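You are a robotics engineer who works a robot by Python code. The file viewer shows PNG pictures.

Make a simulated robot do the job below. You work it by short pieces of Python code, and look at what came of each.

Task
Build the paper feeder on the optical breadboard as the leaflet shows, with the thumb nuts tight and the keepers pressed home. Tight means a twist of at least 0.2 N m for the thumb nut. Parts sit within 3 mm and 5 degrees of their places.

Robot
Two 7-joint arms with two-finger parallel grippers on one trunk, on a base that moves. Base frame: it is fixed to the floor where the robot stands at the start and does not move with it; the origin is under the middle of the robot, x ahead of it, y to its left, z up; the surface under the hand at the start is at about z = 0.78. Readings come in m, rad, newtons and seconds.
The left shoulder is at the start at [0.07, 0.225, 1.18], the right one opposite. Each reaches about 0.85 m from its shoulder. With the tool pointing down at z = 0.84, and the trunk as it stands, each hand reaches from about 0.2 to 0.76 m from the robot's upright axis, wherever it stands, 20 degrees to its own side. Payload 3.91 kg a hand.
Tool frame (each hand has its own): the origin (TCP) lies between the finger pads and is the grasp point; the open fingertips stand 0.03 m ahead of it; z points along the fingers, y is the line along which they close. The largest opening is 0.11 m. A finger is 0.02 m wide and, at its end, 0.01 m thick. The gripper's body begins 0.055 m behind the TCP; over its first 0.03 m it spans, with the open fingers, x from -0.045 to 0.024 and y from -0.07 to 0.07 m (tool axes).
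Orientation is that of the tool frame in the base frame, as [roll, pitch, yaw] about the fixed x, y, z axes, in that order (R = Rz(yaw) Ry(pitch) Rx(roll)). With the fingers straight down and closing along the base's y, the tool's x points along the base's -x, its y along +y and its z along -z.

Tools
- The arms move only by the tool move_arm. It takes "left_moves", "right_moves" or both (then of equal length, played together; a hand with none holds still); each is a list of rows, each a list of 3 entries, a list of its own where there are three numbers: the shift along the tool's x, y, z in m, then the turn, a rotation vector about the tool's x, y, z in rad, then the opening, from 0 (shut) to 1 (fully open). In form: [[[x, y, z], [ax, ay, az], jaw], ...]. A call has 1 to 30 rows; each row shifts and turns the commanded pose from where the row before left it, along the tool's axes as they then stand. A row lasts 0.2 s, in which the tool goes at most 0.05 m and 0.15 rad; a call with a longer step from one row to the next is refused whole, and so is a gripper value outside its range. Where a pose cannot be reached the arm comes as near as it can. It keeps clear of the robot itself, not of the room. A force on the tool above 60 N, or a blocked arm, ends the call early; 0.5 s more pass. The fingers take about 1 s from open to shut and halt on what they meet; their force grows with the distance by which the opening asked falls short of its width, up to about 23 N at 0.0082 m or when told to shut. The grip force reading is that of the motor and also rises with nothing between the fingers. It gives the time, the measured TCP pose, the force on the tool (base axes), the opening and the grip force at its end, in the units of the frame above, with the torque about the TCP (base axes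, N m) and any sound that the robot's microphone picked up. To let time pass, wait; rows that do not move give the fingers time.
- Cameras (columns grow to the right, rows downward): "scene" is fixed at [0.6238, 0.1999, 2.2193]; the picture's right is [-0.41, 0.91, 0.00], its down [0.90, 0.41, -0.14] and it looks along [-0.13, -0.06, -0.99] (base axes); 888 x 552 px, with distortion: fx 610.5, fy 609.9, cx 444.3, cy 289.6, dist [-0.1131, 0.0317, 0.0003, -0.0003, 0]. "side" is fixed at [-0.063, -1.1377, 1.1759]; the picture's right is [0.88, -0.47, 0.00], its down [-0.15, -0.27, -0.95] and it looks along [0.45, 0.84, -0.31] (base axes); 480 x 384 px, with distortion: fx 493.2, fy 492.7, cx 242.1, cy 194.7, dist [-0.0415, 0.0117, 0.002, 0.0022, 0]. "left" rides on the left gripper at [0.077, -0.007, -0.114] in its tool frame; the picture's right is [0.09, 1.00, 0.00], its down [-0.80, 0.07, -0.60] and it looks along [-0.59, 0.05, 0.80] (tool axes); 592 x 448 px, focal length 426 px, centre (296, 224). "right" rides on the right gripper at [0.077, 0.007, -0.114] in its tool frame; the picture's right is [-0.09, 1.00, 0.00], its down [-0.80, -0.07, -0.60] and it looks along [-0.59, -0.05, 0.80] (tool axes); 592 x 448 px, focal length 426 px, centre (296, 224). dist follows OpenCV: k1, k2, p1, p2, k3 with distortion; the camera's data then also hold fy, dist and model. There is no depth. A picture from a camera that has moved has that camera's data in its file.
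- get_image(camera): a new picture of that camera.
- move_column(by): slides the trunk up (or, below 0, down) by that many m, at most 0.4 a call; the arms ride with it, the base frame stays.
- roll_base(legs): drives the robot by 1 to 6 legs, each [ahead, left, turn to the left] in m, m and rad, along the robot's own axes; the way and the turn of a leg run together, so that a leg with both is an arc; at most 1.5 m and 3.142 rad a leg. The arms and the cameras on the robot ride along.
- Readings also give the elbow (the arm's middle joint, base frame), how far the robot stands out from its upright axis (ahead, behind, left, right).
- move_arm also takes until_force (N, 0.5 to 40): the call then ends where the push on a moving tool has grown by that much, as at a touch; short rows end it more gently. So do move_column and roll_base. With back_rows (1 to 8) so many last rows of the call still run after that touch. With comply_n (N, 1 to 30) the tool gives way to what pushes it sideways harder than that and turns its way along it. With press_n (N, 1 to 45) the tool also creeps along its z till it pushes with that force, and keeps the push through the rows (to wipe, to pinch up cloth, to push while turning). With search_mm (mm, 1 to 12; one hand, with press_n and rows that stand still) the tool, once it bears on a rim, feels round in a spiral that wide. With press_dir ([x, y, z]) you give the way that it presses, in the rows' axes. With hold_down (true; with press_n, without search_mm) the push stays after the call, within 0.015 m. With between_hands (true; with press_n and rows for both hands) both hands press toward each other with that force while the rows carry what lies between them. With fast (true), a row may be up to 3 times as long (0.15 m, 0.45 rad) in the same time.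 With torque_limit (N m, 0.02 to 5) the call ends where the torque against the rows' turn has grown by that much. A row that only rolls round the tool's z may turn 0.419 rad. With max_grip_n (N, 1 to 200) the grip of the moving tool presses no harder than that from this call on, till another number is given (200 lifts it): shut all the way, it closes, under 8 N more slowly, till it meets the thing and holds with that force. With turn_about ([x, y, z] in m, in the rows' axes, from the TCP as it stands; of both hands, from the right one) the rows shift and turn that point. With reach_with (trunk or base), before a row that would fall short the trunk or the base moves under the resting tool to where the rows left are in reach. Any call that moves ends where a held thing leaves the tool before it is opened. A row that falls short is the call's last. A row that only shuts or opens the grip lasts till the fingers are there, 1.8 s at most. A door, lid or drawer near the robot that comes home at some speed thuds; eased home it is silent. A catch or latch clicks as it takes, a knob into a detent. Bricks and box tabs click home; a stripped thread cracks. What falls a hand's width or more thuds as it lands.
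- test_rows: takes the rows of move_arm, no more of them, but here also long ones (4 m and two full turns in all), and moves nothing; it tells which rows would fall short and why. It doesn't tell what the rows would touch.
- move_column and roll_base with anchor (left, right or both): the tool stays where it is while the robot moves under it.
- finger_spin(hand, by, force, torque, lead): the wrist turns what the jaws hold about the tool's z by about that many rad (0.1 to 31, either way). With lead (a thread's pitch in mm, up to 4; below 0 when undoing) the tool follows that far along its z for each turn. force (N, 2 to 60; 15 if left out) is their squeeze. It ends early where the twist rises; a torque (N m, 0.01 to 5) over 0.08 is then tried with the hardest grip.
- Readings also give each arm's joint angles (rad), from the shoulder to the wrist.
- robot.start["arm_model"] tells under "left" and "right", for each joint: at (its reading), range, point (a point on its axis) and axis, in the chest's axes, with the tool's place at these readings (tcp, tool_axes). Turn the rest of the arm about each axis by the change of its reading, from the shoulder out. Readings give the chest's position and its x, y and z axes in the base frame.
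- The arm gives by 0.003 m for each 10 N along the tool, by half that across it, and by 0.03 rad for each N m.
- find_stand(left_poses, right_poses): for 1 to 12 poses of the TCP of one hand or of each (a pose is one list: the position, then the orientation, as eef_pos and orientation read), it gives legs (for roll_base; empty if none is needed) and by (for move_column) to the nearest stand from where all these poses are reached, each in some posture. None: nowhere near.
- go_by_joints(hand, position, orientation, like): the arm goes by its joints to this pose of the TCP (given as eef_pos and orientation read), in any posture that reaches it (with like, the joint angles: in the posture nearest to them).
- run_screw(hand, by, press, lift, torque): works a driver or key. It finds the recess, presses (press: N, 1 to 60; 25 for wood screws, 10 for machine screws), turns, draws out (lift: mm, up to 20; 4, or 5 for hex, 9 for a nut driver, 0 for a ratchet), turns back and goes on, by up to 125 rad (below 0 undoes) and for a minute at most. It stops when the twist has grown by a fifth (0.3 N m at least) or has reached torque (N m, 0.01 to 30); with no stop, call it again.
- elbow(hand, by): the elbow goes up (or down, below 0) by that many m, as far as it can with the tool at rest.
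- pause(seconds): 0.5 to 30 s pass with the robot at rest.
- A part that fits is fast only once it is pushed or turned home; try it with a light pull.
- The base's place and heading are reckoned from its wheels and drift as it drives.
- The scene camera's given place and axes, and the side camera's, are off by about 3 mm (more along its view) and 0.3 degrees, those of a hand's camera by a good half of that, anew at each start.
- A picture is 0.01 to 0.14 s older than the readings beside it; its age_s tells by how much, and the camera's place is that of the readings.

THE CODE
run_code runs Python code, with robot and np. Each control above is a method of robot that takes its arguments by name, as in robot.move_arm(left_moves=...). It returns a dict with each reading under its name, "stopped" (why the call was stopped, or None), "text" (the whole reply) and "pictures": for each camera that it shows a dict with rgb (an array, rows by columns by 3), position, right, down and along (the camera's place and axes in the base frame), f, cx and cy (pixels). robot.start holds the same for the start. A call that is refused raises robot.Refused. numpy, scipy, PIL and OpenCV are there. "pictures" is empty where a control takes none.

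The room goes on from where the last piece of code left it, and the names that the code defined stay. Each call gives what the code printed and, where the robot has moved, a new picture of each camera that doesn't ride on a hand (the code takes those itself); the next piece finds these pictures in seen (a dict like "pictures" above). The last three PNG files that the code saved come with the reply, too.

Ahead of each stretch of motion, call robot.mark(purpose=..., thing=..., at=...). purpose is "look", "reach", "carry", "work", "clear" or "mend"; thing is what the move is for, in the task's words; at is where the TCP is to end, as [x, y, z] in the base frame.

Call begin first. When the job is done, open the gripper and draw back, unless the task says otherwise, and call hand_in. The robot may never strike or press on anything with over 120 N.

Request:
begin()

```text
The code runs in /workdir/runs/start0.
clock: 0.0
left_eef_pos: [0.3022, 0.4141, 1.1288]
left_orientation: [-3.139, -0.001, 3.142]
left_wrist_force: [0.8, -0.2, 0.3]
left_moment: [0.0, -0.02, 0.0]
left_grip_width: 0.1102
left_gripper_force: 0.0
left_joint angles: [0.421, 2.354, -0.115, 2.145, -1.463, 0.803, 1.972]
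left_elbow: [-0.001, 0.4392, 1.3807]
right_eef_pos: [0.4355, 0.0815, 1.1338]
right_orientation: [-3.14, -0.001, -3.141]
right_wrist_force: [-0.2, -1.0, 1.0]
right_moment: [0.01, 0.0, 0.01]
right_grip_width: 0.1099
right_gripper_force: 0.1
right_joint angles: [2.615, -0.127, -2.15, 1.497, -0.871, 1.077, -3.0]
right_elbow: [0.2264, -0.1697, 1.4308]
trunk travel left (down, up): [-0.675, 0.265]
robot x, y, heading: [-0.0023, -0.0032, -0.003]
stands out: [0.481, 0.265, 0.519, 0.284]
chest position: [0.0028, 0.0027, 1.1794]
chest axes: [[1.0, 0.0, -0.0027], [0.0, 1.0, -0.0021], [0.0027, 0.0021, 1.0]]
at 0 s; pictures: scene, side
```

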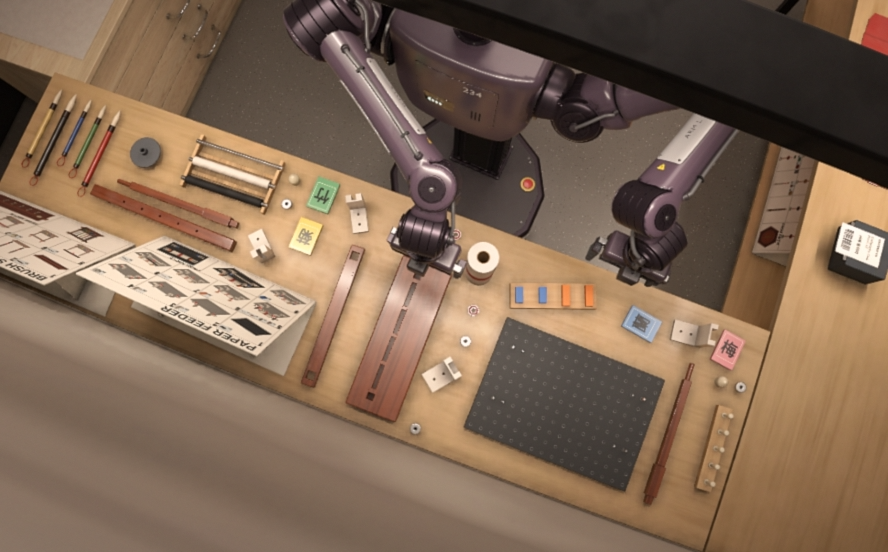

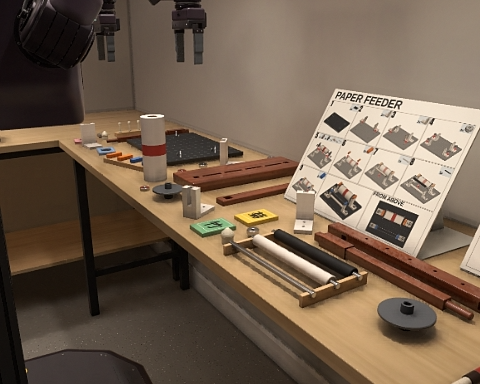

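```python
from PIL import Image
import cv2, json
print(robot.start.keys())
for k,v in robot.start.items():
    if k not in('pictures','text'): print(k, v)
P=robot.start['pictures']
for c in P:
    print(c,{k:(v if k!='rgb' else v.shape) for k,v in P[c].items()})
def save(rgb,name,s=1,box=None):
    im=Image.fromarray(np.asarray(rgb).astype(np.uint8))
    if box: im=im.crop(box)
    if s!=1: im=im.resize((int(im.width*s),int(im.height*s)),Image.LANCZOS)
    im.save(name)
save(P['scene']['rgb'],'scene.png',2)
L=robot.get_image(camera='left'); R=robot.get_image(camera='right')
print(L.keys())
save(L['pictures']['left']['rgb'],'L.png',2);save(R['pictures']['right']['rgb'],'R.png',2)
```

```text
dict_keys(['stopped', 'text', 'clock', 'left_eef_pos', 'left_orientation', 'left_wrist_force', 'left_moment', 'left_grip_width', 'left_gripper_force', 'left_joint angles', 'left_elbow', 'right_eef_pos', 'right_orientation', 'right_wrist_force', 'right_moment', 'right_grip_width', 'right_gripper_force', 'right_joint angles', 'right_elbow', 'trunk travel left (down, up)', 'robot x, y, heading', 'stands out', 'chest position', 'chest axes', 'pictures', 'arm_model'])
stopped None
clock 0.0
left_eef_pos [0.3022, 0.4141, 1.1288]
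left_orientation [-3.139, -0.001, 3.142]
left_wrist_force [0.8, -0.2, 0.3]
left_moment [0.0, -0.02, 0.0]
left_grip_width 0.1102
left_gripper_force 0.0
left_joint angles [0.421, 2.354, -0.115, 2.145, -1.463, 0.803, 1.972]
left_elbow [-0.001, 0.4392, 1.3807]
right_eef_pos [0.4355, 0.0815, 1.1338]
right_orientation [-3.14, -0.001, -3.141]
right_wrist_force [-0.2, -1.0, 1.0]
right_moment [0.01, 0.0, 0.01]
right_grip_width 0.1099
right_gripper_force 0.1
right_joint angles [2.615, -0.127, -2.15, 1.497, -0.871, 1.077, -3.0]
right_elbow [0.2264, -0.1697, 1.4308]
trunk travel left (down, up) [-0.675, 0.265]
robot x, y, heading [-0.0023, -0.0032, -0.003]
stands out [0.481, 0.265, 0.519, 0.284]
chest position [0.0028, 0.0027, 1.1794]
chest axes [[1.0, 0.0, -0.0027], [0.0, 1.0, -0.0021], [0.0027, 0.0021, 1.0]]
arm_model {'left': {'at': [0.4201, 2.35497, -0.11572, 2.14571, -1.46293, 0.80355, 1.97205], 'range': [[-1.15192, 2.96706], [-0.40143, 2.56563], [-2.56563, 2.56563], [0.03491, 2.51327], [-1.46608, 1.46608], [-2.00713, 2.00713], [-3.00197, 3.00197]], 'point': [[0.0668, 0.1525, 0.0007], [0.0668, 0.2225, 0.0008], [0.0407, 0.2861, 0.0589], [-0.0013, 0.4361, 0.2012], [0.2736, 0.3587, 0.1953], [0.2949, 0.4085, 0.1435], [0.2952, 0.4087, 0.0885]], 'axis': [[0.0, -1.0, -0.0021], [0.9119, -0.0009, 0.4104], [0.2898, -0.7066, -0.6455], [0.1833, 0.7029, -0.6872], [-0.2676, -0.637, -0.7229], [-0.9207, 0.3902, -0.003], [-0.0045, -0.0029, 1.0]], 'slides': [False, False, False, False, False, False, False], 'tcp': [0.2958, 0.4091, -0.0465], 'tool_axes': [[-1.0, -0.0004, -0.0045], [-0.0004, 1.0, 0.0029], [0.0045, 0.0029, -1.0]]}, 'right': {'at': [2.61398, -0.12776, -2.15007, 1.49714, -0.8704, 1.07757, -3.00057], 'range': [[-1.15192, 2.96706], [-0.40143, 2.56563], [-2.56563, 2.56563], [0.03491, 2.51327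], [-1.46608, 1.46608], [-2.00713, 2.00713], [-3.00197, 3.00197]], 'point': [[0.0668, -0.1575, 0.0], [0.0668, -0.2275, -0.0001], [0.1116, -0.2162, 0.0772], [0.2244, -0.1732, 0.2502], [0.3635, 0.0668, 0.1821], [0.4291, 0.0762, 0.147], [0.4293, 0.0764, 0.092]], 'axis': [[0.0, -1.0, -0.0021], [0.8654, 0.0011, -0.5012], [0.4971, 0.1255, 0.8586], [-0.7592, 0.5421, 0.3603], [0.4648, 0.0641, 0.8831], [-0.1408, 0.99, 0.0023], [0.0044, 0.003, -1.0]], 'slides': [False, False, False, False, False, False, False], 'tcp': [0.4299, 0.0768, -0.043], 'tool_axes': [[-1.0, -0.0002, -0.0044], [-0.0002, 1.0, 0.003], [0.0044, 0.003, -1.0]]}}
scene {'position': array([0.6238, 0.1999, 2.2193]), 'right': array([-0.4146,  0.91  ,  0.    ]), 'down': array([ 0.9008,  0.4104, -0.1416]), 'along': array([-0.1289, -0.0587, -0.9899]), 'f': 610.5, 'cx': 444.3, 'cy': 289.6, 'fy': 609.9, 'dist': array([-0.1131,  0.0317,  0.0003, -0.0003,  0.    ]), 'model': 'radial', 'age_s': 0.023, 'rgb': (552, 888, 3)}
right {'position': array([0.3605, 0.0886, 1.2479]), 'right': array([ 8.710e-02,  9.962e-01, -2.000e-04]), 'down': array([ 0.8015, -0.0699,  0.594 ]), 'along': array([ 0.5917, -0.0518, -0.8045]), 'f': 425.7, 'cx': 296.0, 'cy': 224.0, 'age_s': 0.05, 'rgb': (448, 592, 3)}
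left {'position': array([0.2248, 0.4092, 1.2435]), 'right': array([-8.890e-02,  9.961e-01,  7.000e-04]), 'down': array([0.8013, 0.0712, 0.594 ]), 'along': array([ 0.5916,  0.0534, -0.8045]), 'f': 425.7, 'cx': 296.0, 'cy': 224.0, 'age_s': 0.042, 'rgb': (448, 592, 3)}
side {'position': array([-0.063 , -1.1377,  1.1759]), 'right': array([ 0.8809, -0.4733,  0.    ]), 'down': array([-0.1464, -0.2724, -0.951 ]), 'along': array([ 0.4501,  0.8377, -0.3093]), 'f': 493.2, 'cx': 242.1, 'cy': 194.7, 'fy': 492.7, 'dist': array([-0.0415,  0.0117,  0.002 ,  0.0022,  0.    ]), 'model': 'radial', 'age_s': 0.017, 'rgb': (384, 480, 3)}
dict_keys(['stopped', 'text', 'taken', 'pictures'])
at 0 s; pictures: scene.png, L.png, R.png
```

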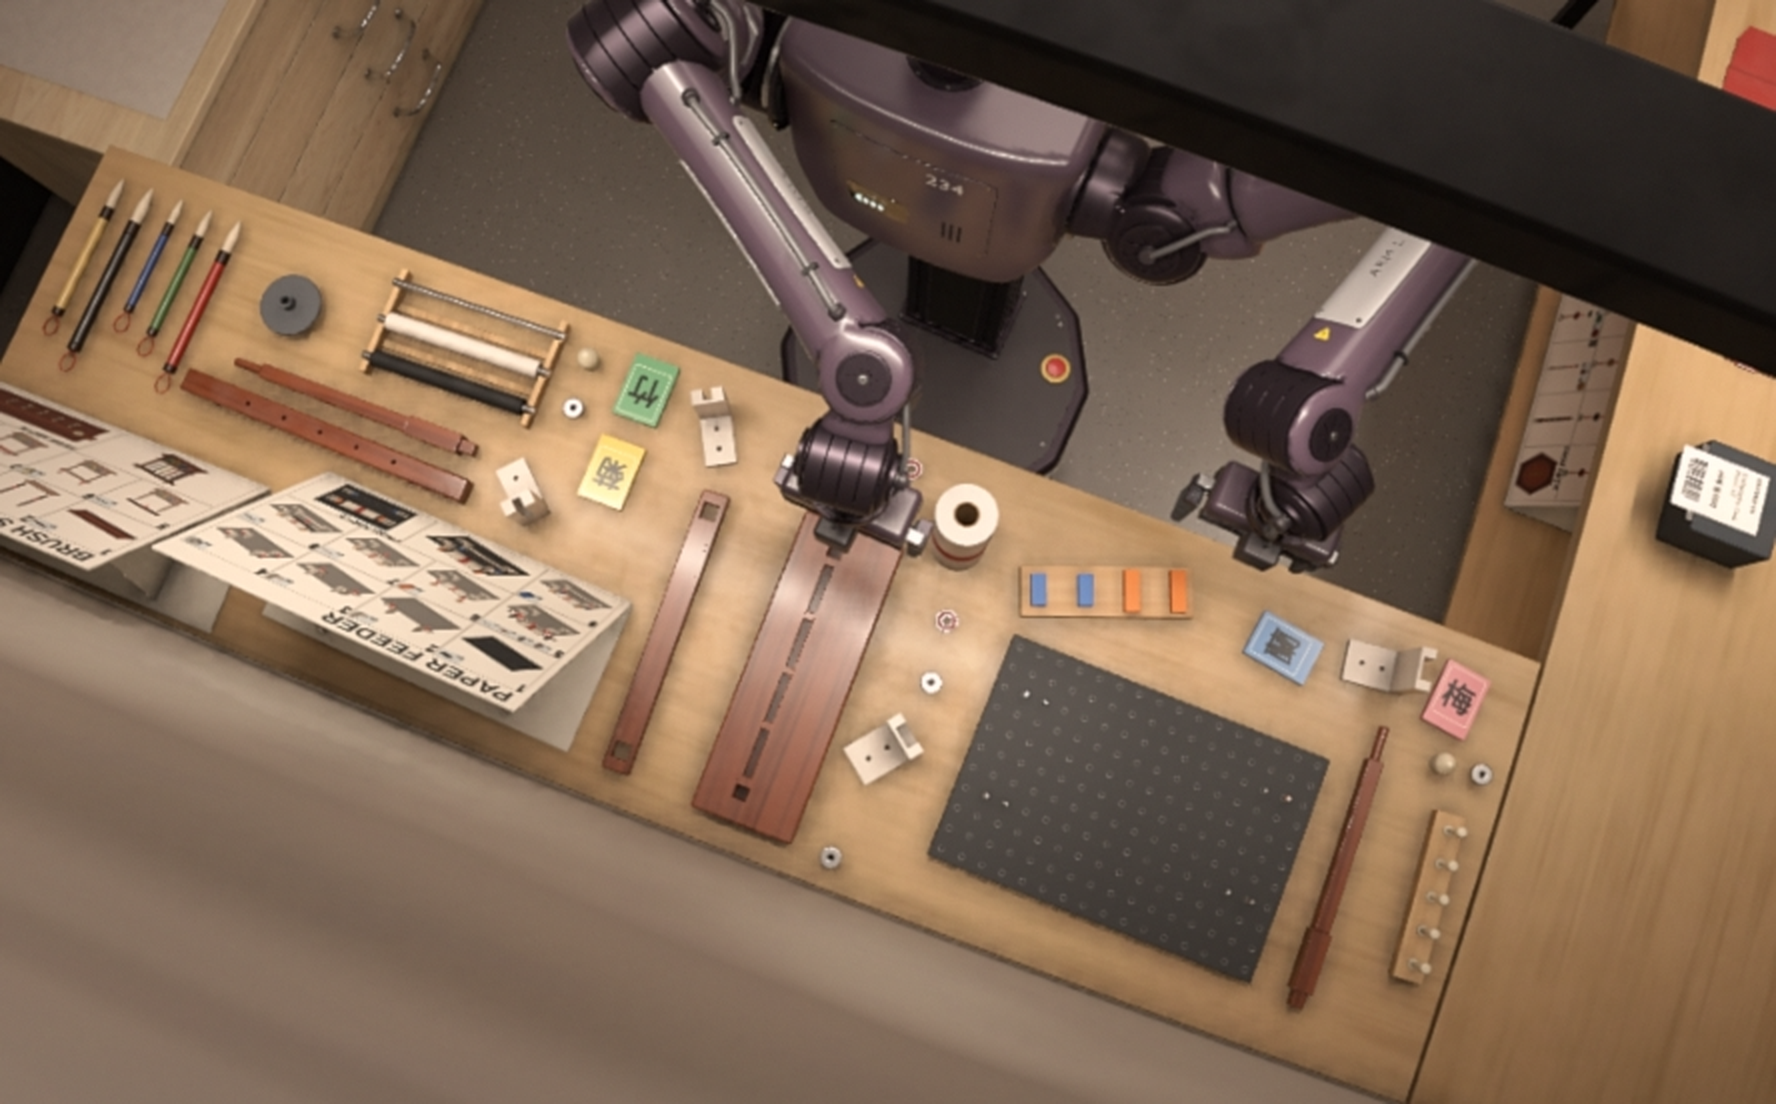

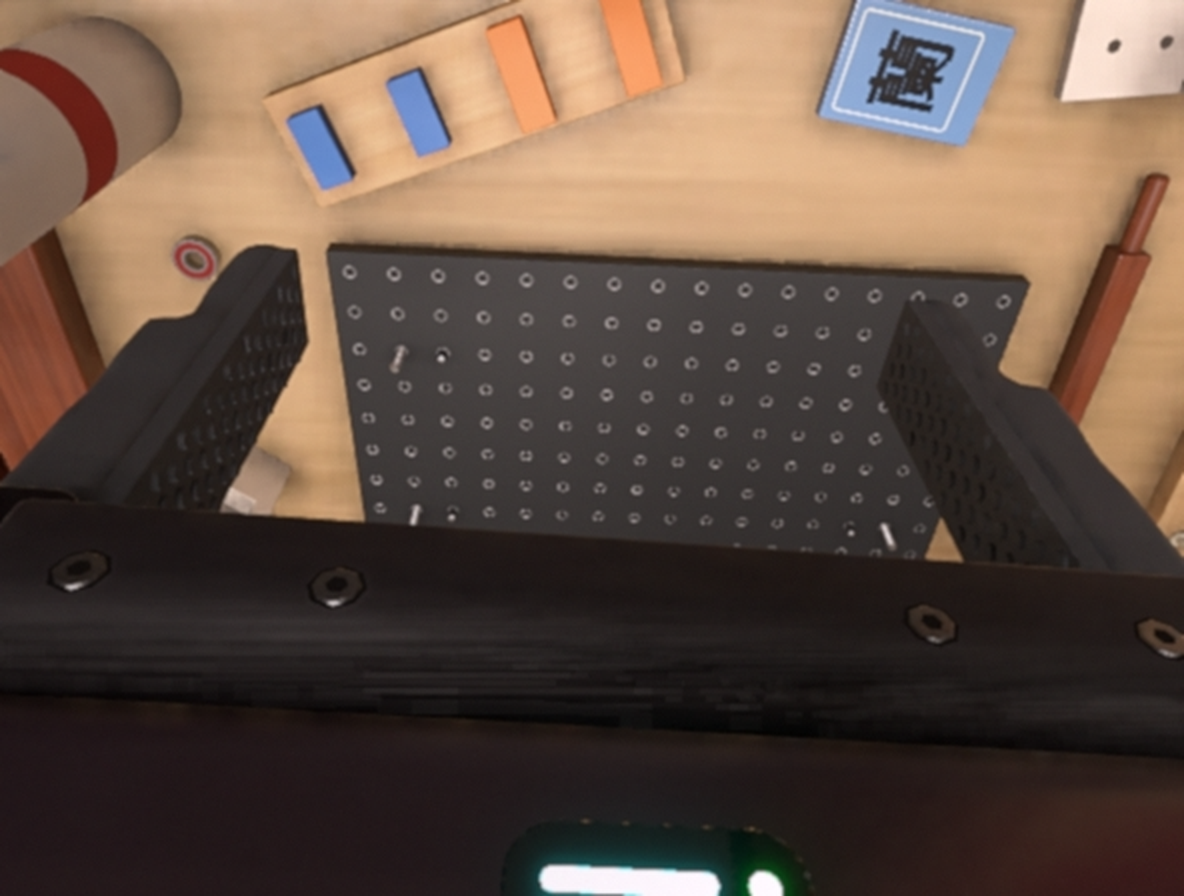

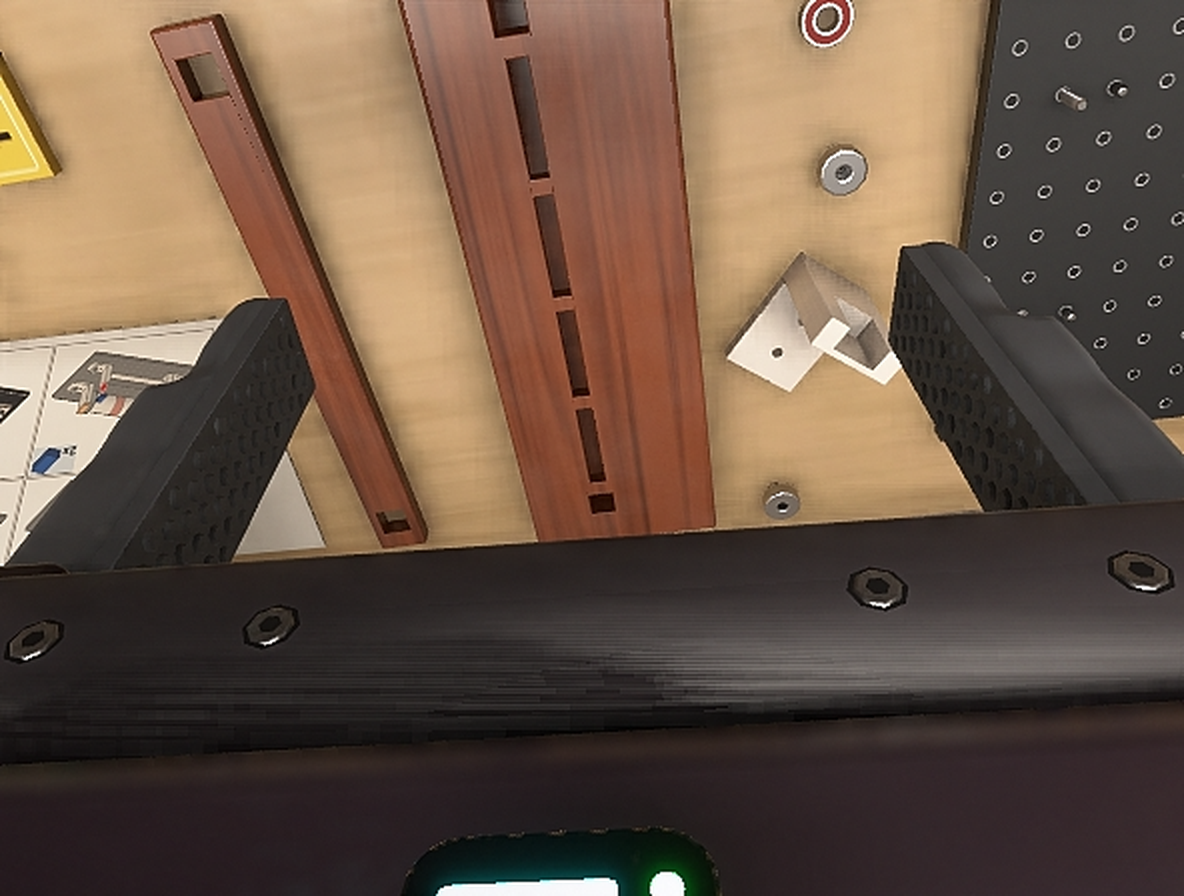

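```python
def grab(cam,n=1):
    ims=[]
    for i in range(n):
        p=robot.get_image(camera=cam)['pictures'][cam]; ims.append(p['rgb'].astype(np.float32))
    p=dict(p); p['rgb']=np.mean(ims,0); return p
S0=grab('scene',8); D0=grab('side',8)
save(D0['rgb'],'side_leaf.png',6,(270,75,480,275))
def rect(p,quad,W,H,name):
    M=cv2.getPerspectiveTransform(np.float32(quad),np.float32([[0,0],[W,0],[W,H],[0,H]]))
    o=cv2.warpPerspective(p['rgb'].astype(np.float32),M,(W,H),flags=cv2.INTER_CUBIC)
    Image.fromarray(np.clip(o,0,255).astype(np.uint8)).save(name)
rect(S0,[[256,356],[76,274],[165,236],[315,301]],1400,1000,'leaf_scene.png')
save(D0['rgb'],'side.png',3)
```

```text
at 0 s; pictures: side_leaf.png, leaf_scene.png, side.png
```

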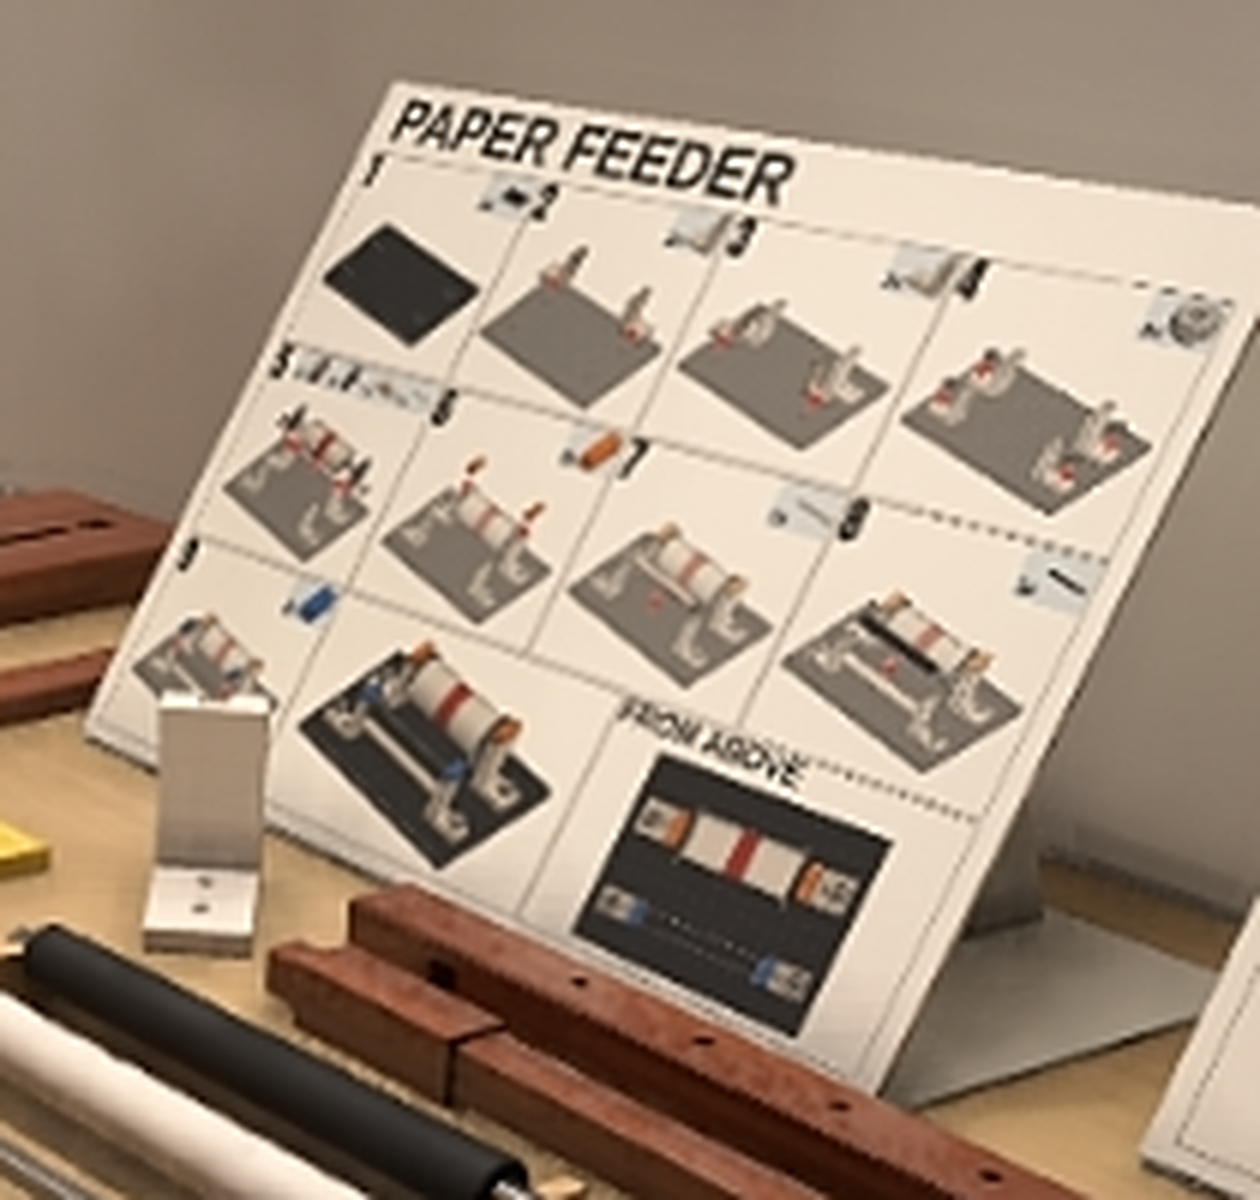

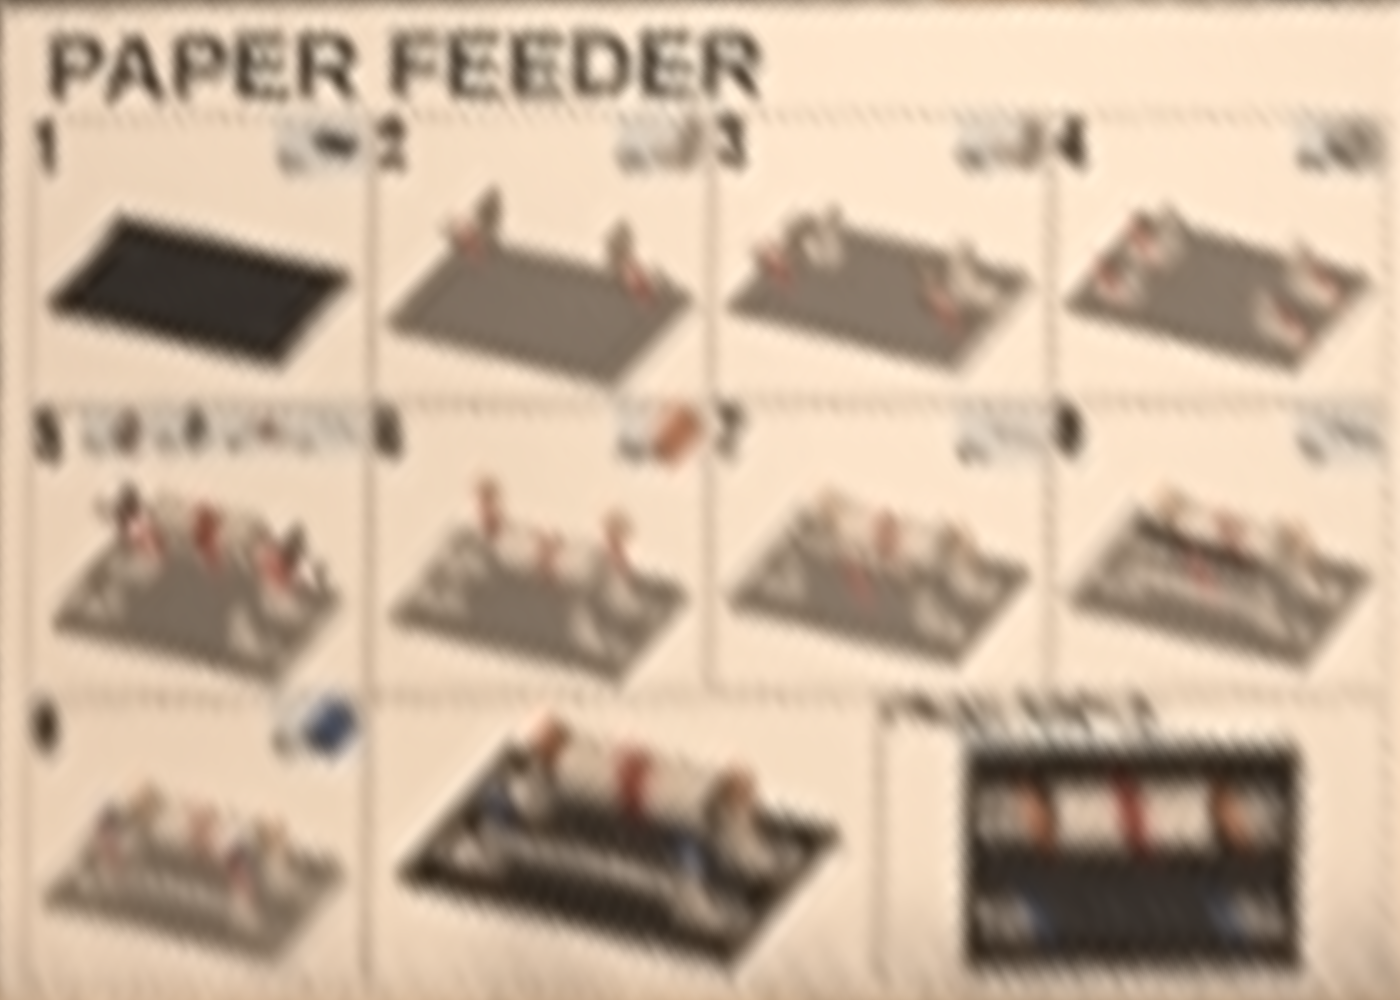

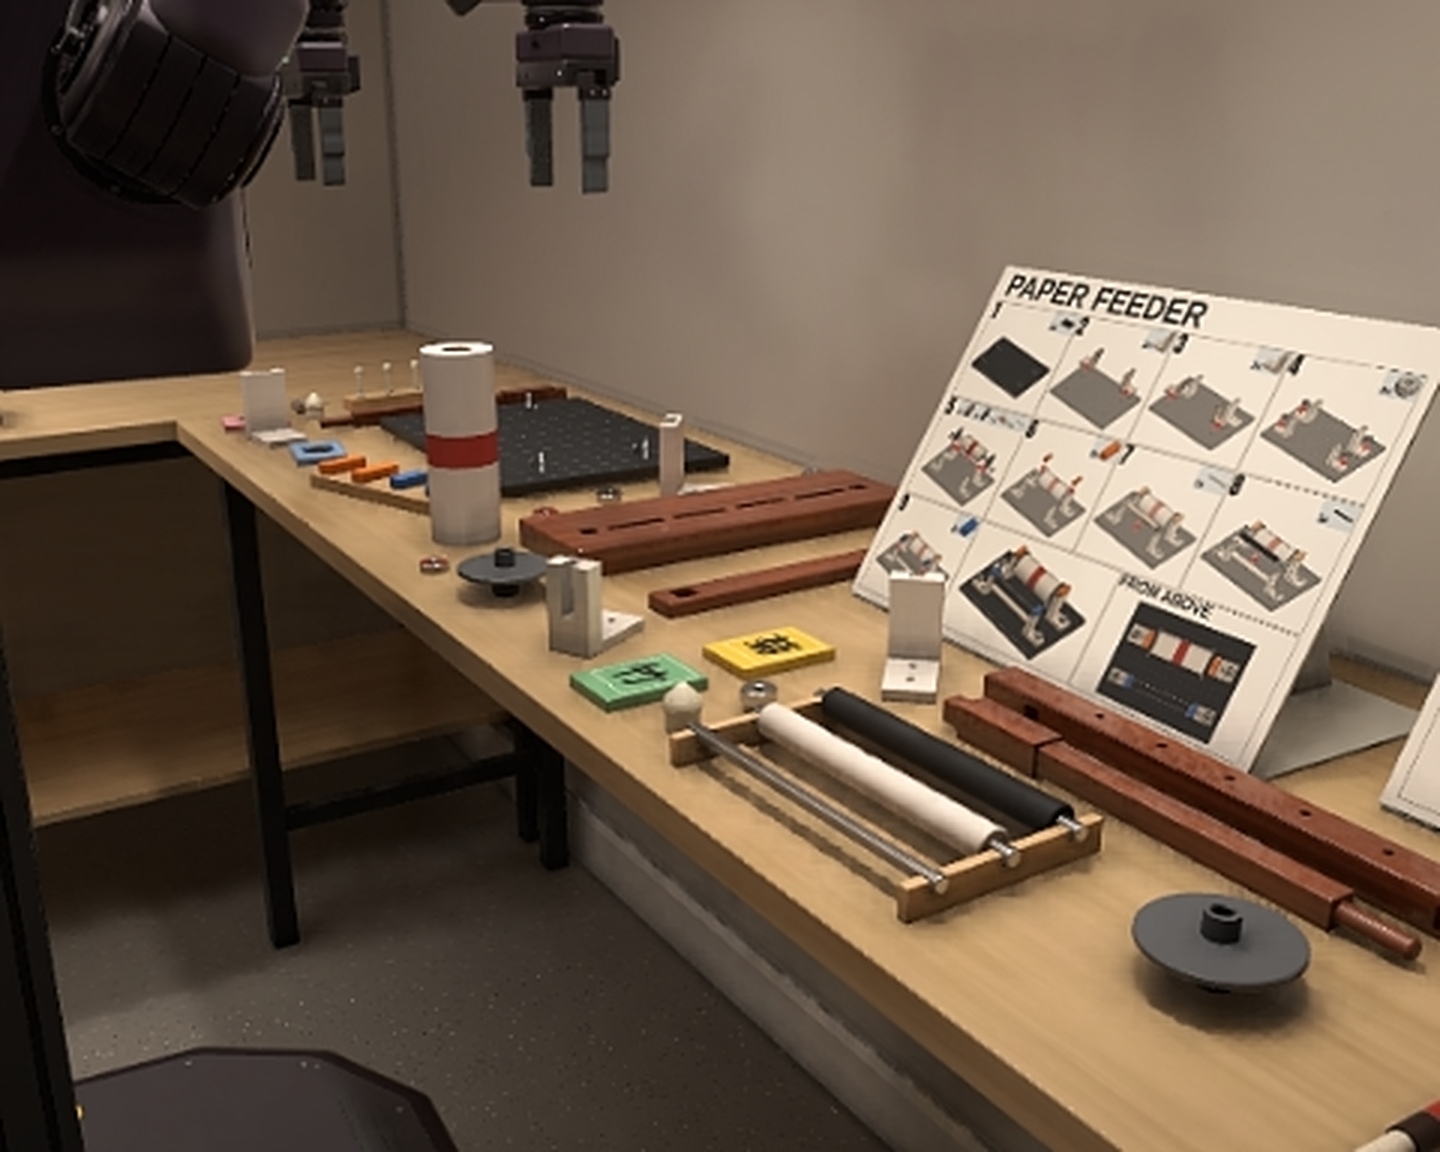

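```python
from scipy.spatial.transform import Rotation as Rot, Slerp
from scipy.optimize import least_squares
def K_of(p): return np.array([[p['f'],0,p['cx']],[0,p.get('fy',p['f']),p['cy']],[0,0,1.]])
def camR(p):
    R=np.array([p['right'],p['down'],p['along']],float)
    u,s,vt=np.linalg.svd(R); return u@vt
def ray(p,uv):
    d=p.get('dist',None)
    if d is not None:
        xy=cv2.undistortPointsIter(np.array([[uv]],float),K_of(p),np.array(d,float),None,None,(cv2.TERM_CRITERIA_COUNT|cv2.TERM_CRITERIA_EPS,50,1e-10))[0,0]
    else: xy=np.array([(uv[0]-p['cx'])/p['f'],(uv[1]-p['cy'])/p['f']])
    v=camR(p).T@np.array([xy[0],xy[1],1.]); return np.array(p['position'],float),v/np.linalg.norm(v)
def onz(p,uv,z):
    o,v=ray(p,uv); return o+v*(z-o[2])/v[2]
def proj(p,X):
    X=np.atleast_2d(np.array(X,float)); c=(X-np.array(p['position']))@camR(p).T
    d=np.array(p.get('dist',np.zeros(5)),float)
    uv,_=cv2.projectPoints(c,np.zeros(3),np.zeros(3),K_of(p),d); return uv[:,0,:] if len(X)>1 else uv[0,0]
def tri(obs):
    A=np.zeros((3,3));b=np.zeros(3)
    rs=[ray(p,uv) for p,uv in obs]
    for o,v in rs:
        M=np.eye(3)-np.outer(v,v);A+=M;b+=M@o
    X=np.linalg.solve(A,b)
    return X,[round(float(np.linalg.norm((np.eye(3)-np.outer(v,v))@(X-o))),4) for o,v in rs]
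np.set_printoptions(precision=4,suppress=True,linewidth=160)
L0=grab('left',4);R0=grab('right',4)
def ortho(p,z,xr,yr,res=0.001,name=None,grid=0.05):
    # top view, image up = +x, image left = +y
    xs=np.arange(xr[1],xr[0],-res); ys=np.arange(yr[1],yr[0],-res)
    Y,X=np.meshgrid(ys,xs)
    uv=proj(p,np.c_[X.ravel(),Y.ravel(),np.full(X.size,z)]).reshape(X.shape+(2,)).astype(np.float32)
    o=cv2.remap(p['rgb'].astype(np.float32),uv[...,0],uv[...,1],cv2.INTER_CUBIC)
    o=np.clip(o,0,255).astype(np.uint8).copy()
    if grid:
        for x in np.arange(np.ceil(xr[0]/grid)*grid,xr[1],grid):
            r=int(round((xr[1]-x)/res)); cv2.line(o,(0,r),(12,r),(0,255,255),1); cv2.putText(o,'%.3f'%x,(14,r+4),0,0.4,(0,255,255),1)
            for y in np.arange(np.ceil(yr[0]/grid)*grid,yr[1],grid):
                c=int(round((yr[1]-y)/res)); cv2.drawMarker(o,(c,r),(0,255,255),cv2.MARKER_CROSS,5,1)
        for y in np.arange(np.ceil(yr[0]/grid)*grid,yr[1],grid):
            c=int(round((yr[1]-y)/res)); cv2.putText(o,'%.3f'%y,(c-18,12),0,0.4,(0,255,255),1)
    if name: Image.fromarray(o).save(name)
    return o
ortho(S0,0.78,(0.25,0.9),(-0.05,0.95),0.0006,'o1.png',0.05)
ortho(S0,0.78,(0.25,0.9),(-0.9,0.1),0.0006,'o2.png',0.05)
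for n,s,d in [('leaf TL',(256,356),(1005/3,267/3)),('leaf BL',(315,301),(853/3,596/3)),('leaf BR',(165,236),(1250/3,778/3)),('roll top',(483,257),(456/3,348/3)),('flange',(143.5,151),(1222/3,912/3)),('nut',(286.5,203.5),(758/3,688/3))]:
    print(n,tri([(S0,s),(D0,d)]))
```

```text
leaf TL (array([ 0.7377, -0.1448,  1.0479]), [0.0028, 0.0028])
leaf BL (array([ 0.5881, -0.1532,  0.7833]), [0.0016, 0.0016])
leaf BR (array([ 0.6022, -0.5678,  0.7858]), [0.0022, 0.0022])
roll top (array([0.3613, 0.1714, 0.9635]), [0.0025, 0.0025])
flange (array([ 0.4334, -0.7082,  0.8139]), [0.0004, 0.0004])
nut (array([ 0.4031, -0.3201,  0.7952]), [0.0019, 0.0019])
at 0 s; pictures: o1.png, o2.png
```

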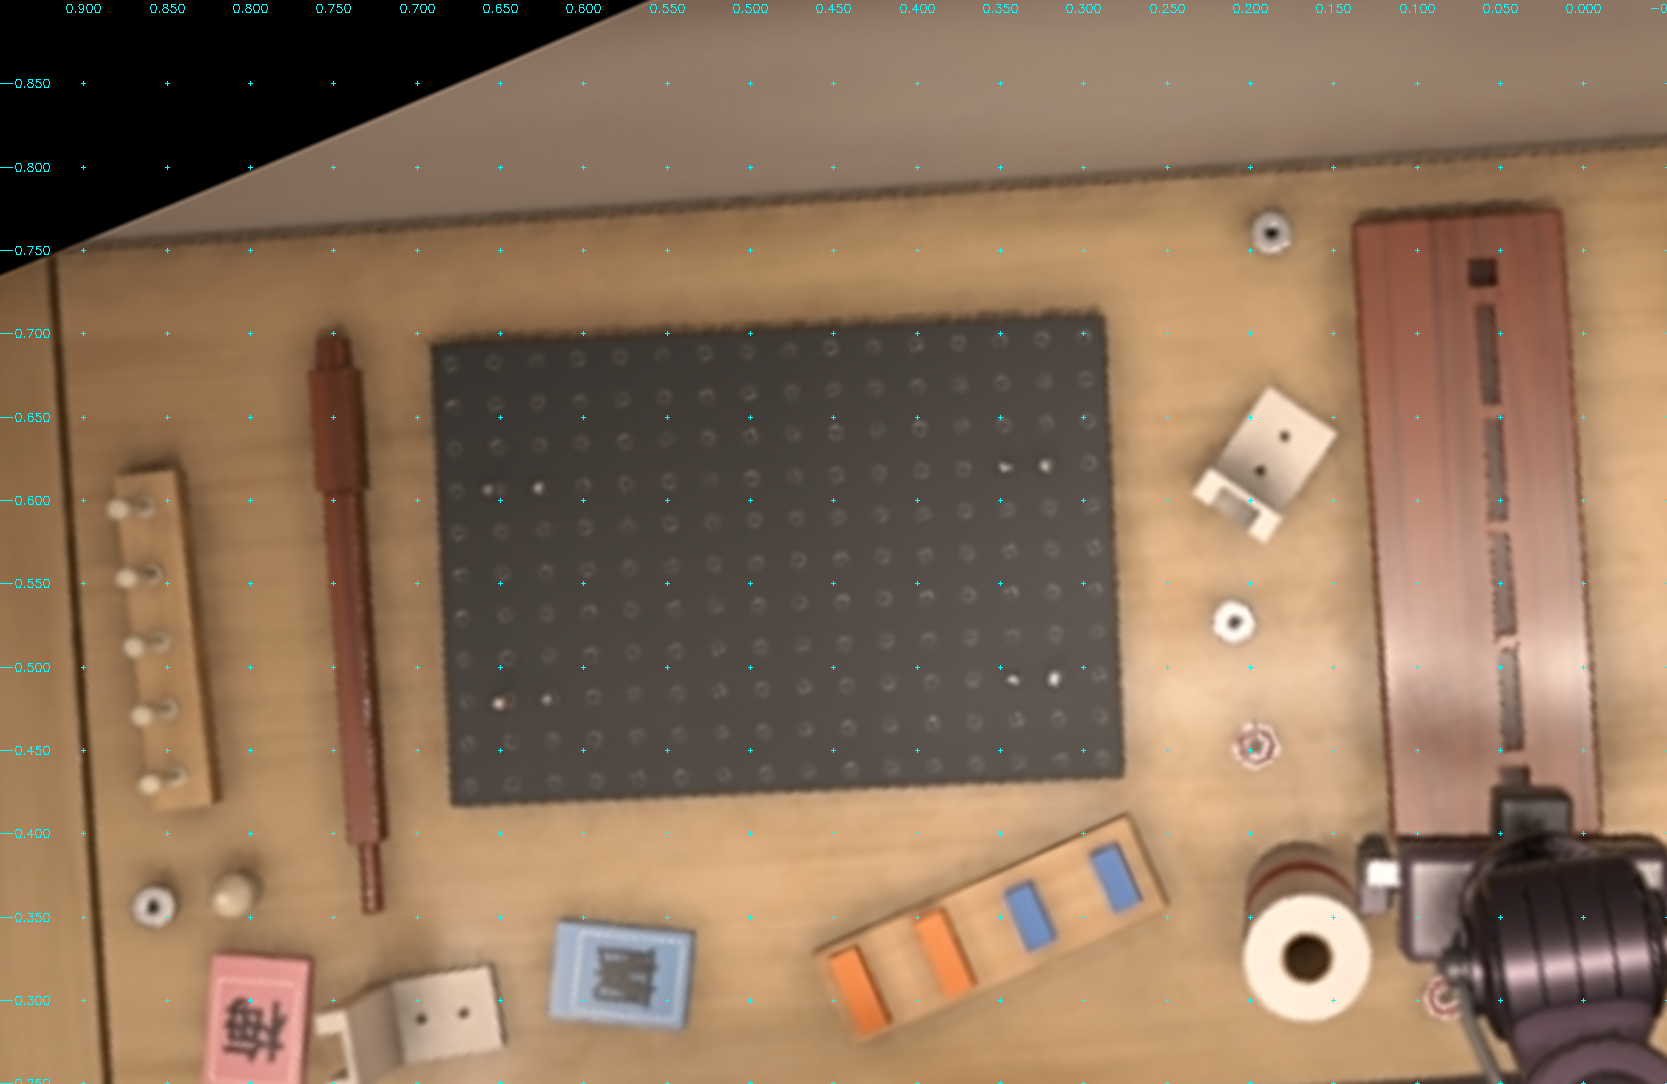

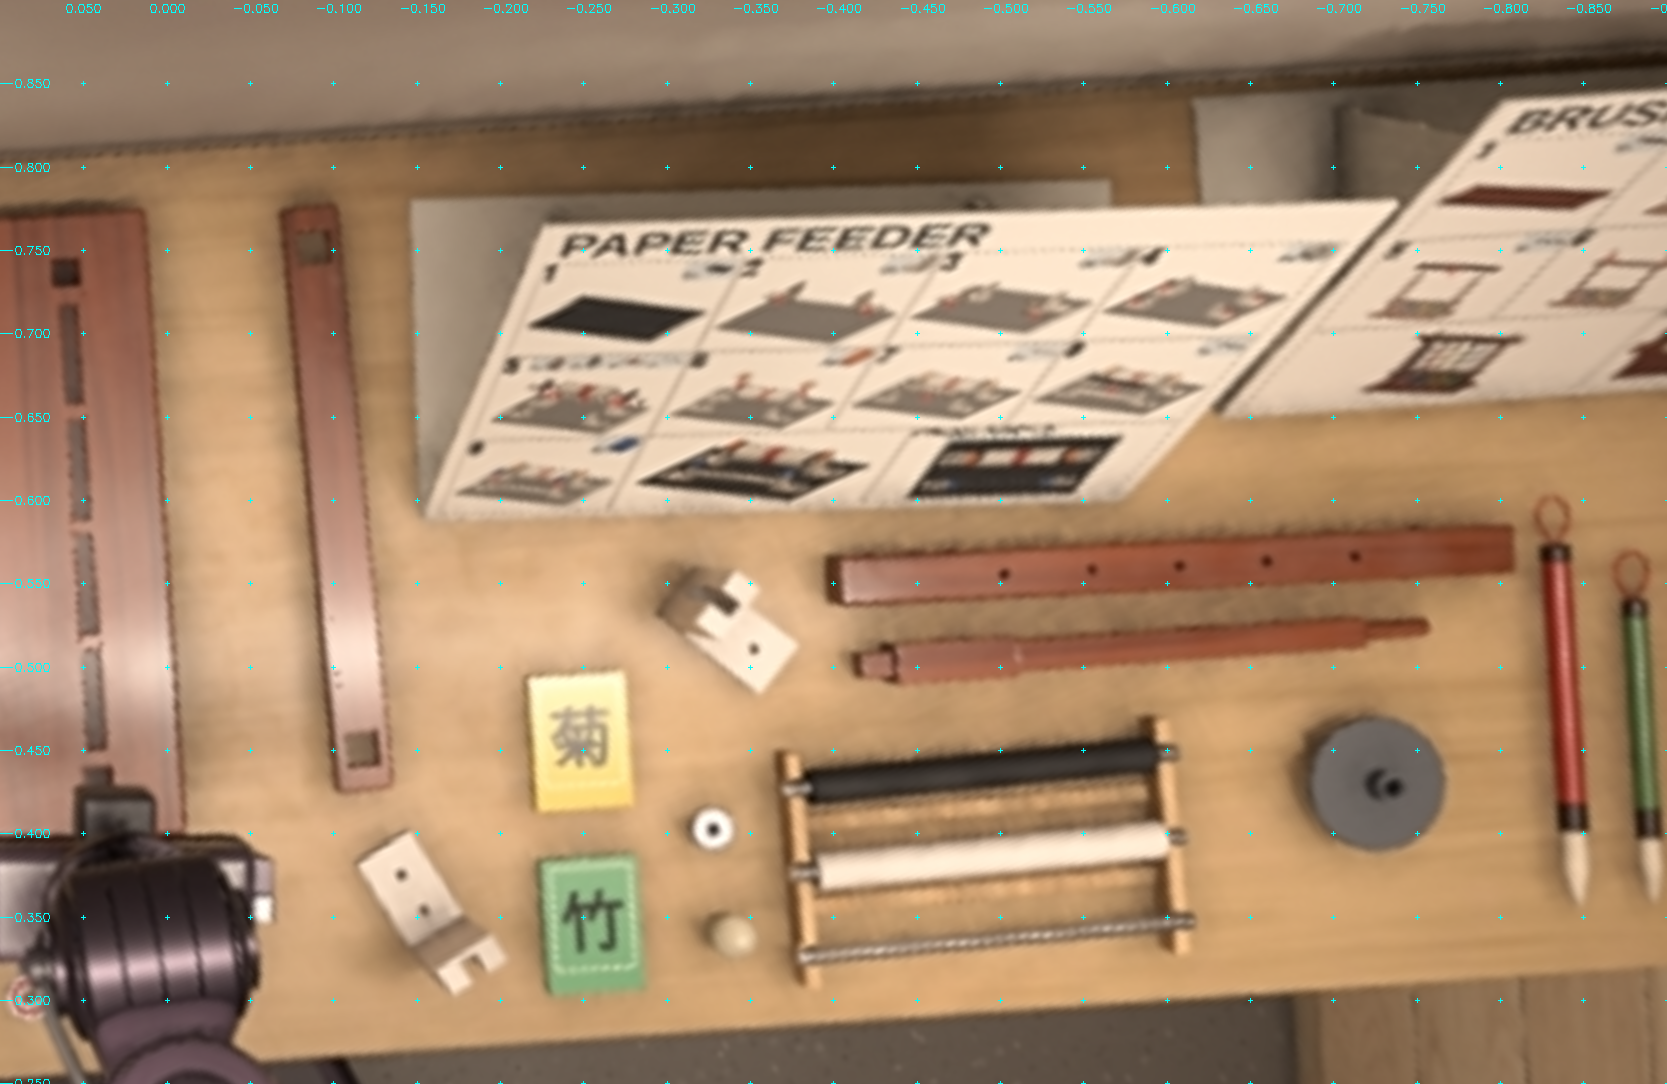

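```python
st=dict(robot.start)
def Rrpy(o): return Rot.from_euler('xyz',o).as_matrix()
def rpy(R): return Rot.from_matrix(R).as_euler('xyz')
def rv(v): return Rot.from_rotvec(np.array(v,float)).as_matrix()
def Rz(a): return rv([0,0,a])
def Ry(a): return rv([0,a,0])
def Rx(a): return rv([a,0,0])
RD=np.diag([-1.,1,-1])
def down(yaw=0,tilt=0): return Rz(np.radians(yaw))@Ry(-np.radians(tilt))@RD   # tilt>0: fingers lean ahead
def meas(h): return np.array(st[h+'_eef_pos'],float),Rrpy(st[h+'_orientation'])
cmd={h:meas(h) for h in('left','right')}; jaw={'left':1.0,'right':1.0}
def upd(r,show=True):
    for k,v in r.items():
        if k not in('pictures',): st[k]=v
    if show: brief(r)
    return r
def brief(r):
    print('t=%.1f stopped=%s'%(st['clock'],r.get('stopped')))
    for h in('left','right'):
        p,R=meas(h); e=p-cmd[h][0]; er=Rot.from_matrix(R@cmd[h][1].T).as_rotvec()
        print(' ',h,p,'err mm',np.round(e*1e3,1),'deg',np.round(np.degrees(er),2),'F',st[h+'_wrist_force'],'M',st[h+'_moment'],'w',st[h+'_grip_width'],'gf',st[h+'_gripper_force'],'q',np.round(st[h+'_joint angles'],2))
    t=r.get('text','')
    known=('clock','left_','right_','trunk travel','robot x','stands out','chest')
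    for line in t.split('\n'):
        if line and not line.startswith(known): print('  >',line)
def poses_along(start,j0,wps,step=0.045,astep=0.135):
    # wps: (pos,R,jaw[,step]); returns list of (p,R,j)
    out=[];p,R=start;j=j0
    for w in wps:
        p1=p if w[0] is None else np.array(w[0],float); R1=R if w[1] is None else w[1]; j1=j if (len(w)<3 or w[2] is None) else w[2]
        s=w[3] if len(w)>3 else step
        d=Rot.from_matrix(R.T@R1).as_rotvec()
        n=max(1,int(np.ceil(max(np.linalg.norm(p1-p)/s,np.linalg.norm(d)/astep)-1e-6)))
        for i in range(1,n+1): out.append((p+(p1-p)*i/n,R@rv(d*i/n),j+(j1-j)*i/n))
        p,R,j=p1,R1,j1
    return out
def to_rows(start,ps):
    rows=[];p,R=start
    for p1,R1,j in ps:
        rows.append([[float(x) for x in R.T@(p1-p)],[float(x) for x in Rot.from_matrix(R.T@R1).as_rotvec()],float(np.clip(j,0,1))]); p,R=p1,R1
    return rows
def plan(left=None,right=None,**k):
    PS={}
    for h,w in(('left',left),('right',right)):
        if w: PS[h]=poses_along(cmd[h],jaw[h],w,**k)
    n=max(len(v) for v in PS.values())
    for h in PS: PS[h]=PS[h]+[PS[h][-1]]*(n-len(PS[h]))
    return PS
def test(left=None,right=None):
    PS=plan(left,right,step=0.2,astep=0.5)
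    r=robot.test_rows(**{h+'_moves':to_rows(cmd[h],PS[h]) for h in PS}); print(r['text']); return r
def run(PS,show=True,**kw):
    n=len(next(iter(PS.values())))
    for a in range(0,n,30):
        r=robot.move_arm(**{h+'_moves':to_rows(cmd[h],PS[h][a:a+30]) for h in PS},**kw)
        upd(r,False)
        for h in PS:
            cmd[h]=PS[h][a:a+30][-1][:2]; jaw[h]=PS[h][a:a+30][-1][2]
        if r['stopped']: break
    if show: brief(r)
    if r['stopped'] or any(k in kw for k in('press_n','comply_n')):
        for h in PS: cmd[h]=meas(h)
    return r
def go(left=None,right=None,step=0.045,astep=0.135,**kw): return run(plan(left,right,step=step,astep=astep),**kw)
AM=robot.start['arm_model']
def fk(h,q):
    m=AM[h];T=np.eye(4);pts=[]
    for i in range(7):
        a=np.array(m['axis'][i]);a=a/np.linalg.norm(a);c=np.array(m['point'][i]);Ri=rv(a*(q[i]-m['at'][i]))
        pts.append(T[:3,:3]@c+T[:3,3])
        Ti=np.eye(4);Ti[:3,:3]=Ri;Ti[:3,3]=c-Ri@c;T=T@Ti
    return T[:3,:3]@np.array(m['tcp'])+T[:3,3],T[:3,:3]@np.array(m['tool_axes']).T,np.array(pts)
CAM={'left':np.array([0.077,-0.007,-0.114]),'right':np.array([0.077,0.007,-0.114])}
# chest and column extents
print(onz(S0,(500,140),0.93),onz(S0,(495,178),0.25))
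Rl=down(0,37)
pl=np.array([0.43,-0.235,1.055])-Rl@CAM['right']; print(pl)
test(right=[(pl,Rl,1)])
for h in AM: print(h,fk(h,np.array(AM[h]['at']))[0], fk(h,np.zeros(7)))
```

```text
[0.0975 0.0966 0.93  ] [-0.0486  0.0809  0.25  ]
[ 0.5601 -0.242   1.0103]
right hand would fall short: row 2 (row 2: joint 3, 7 at its end (1 is at the shoulder); short by 0.182 m and 0.314 rad; another posture of the arm reaches the last pose; with reach_with the robot looks for a place from which the rows are in reach)
left [ 0.2958  0.4091 -0.0465] (array([ 0.0692,  0.2243, -0.8491]), array([[-1.    ,  0.0001,  0.0029],
       [ 0.0001,  1.    ,  0.002 ],
       [-0.0029,  0.002 , -1.    ]]), array([[ 0.0668,  0.1525,  0.0007],
       [ 0.0668,  0.2225,  0.0008],
       [ 0.067 ,  0.2227, -0.0892],
       [ 0.0877,  0.2232, -0.2992],
       [ 0.0685,  0.2237, -0.5842],
       [ 0.0687,  0.2239, -0.6591],
       [ 0.0688,  0.224 , -0.7141]]))
right [ 0.4299  0.0768 -0.043 ] (array([ 0.0692, -0.2258, -0.8502]), array([[-1.    ,  0.0002,  0.0028],
       [ 0.0002,  1.    ,  0.0021],
       [-0.0028,  0.0021, -1.    ]]), array([[ 0.0668, -0.1575,  0.    ],
       [ 0.0668, -0.2275, -0.0002],
       [ 0.067 , -0.2273, -0.0902],
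       [ 0.0876, -0.2269, -0.3002],
       [ 0.0685, -0.2263, -0.5852],
       [ 0.0686, -0.2261, -0.6602],
       [ 0.0688, -0.2261, -0.7152]]))
at 0 s; pictures: scene, side
```

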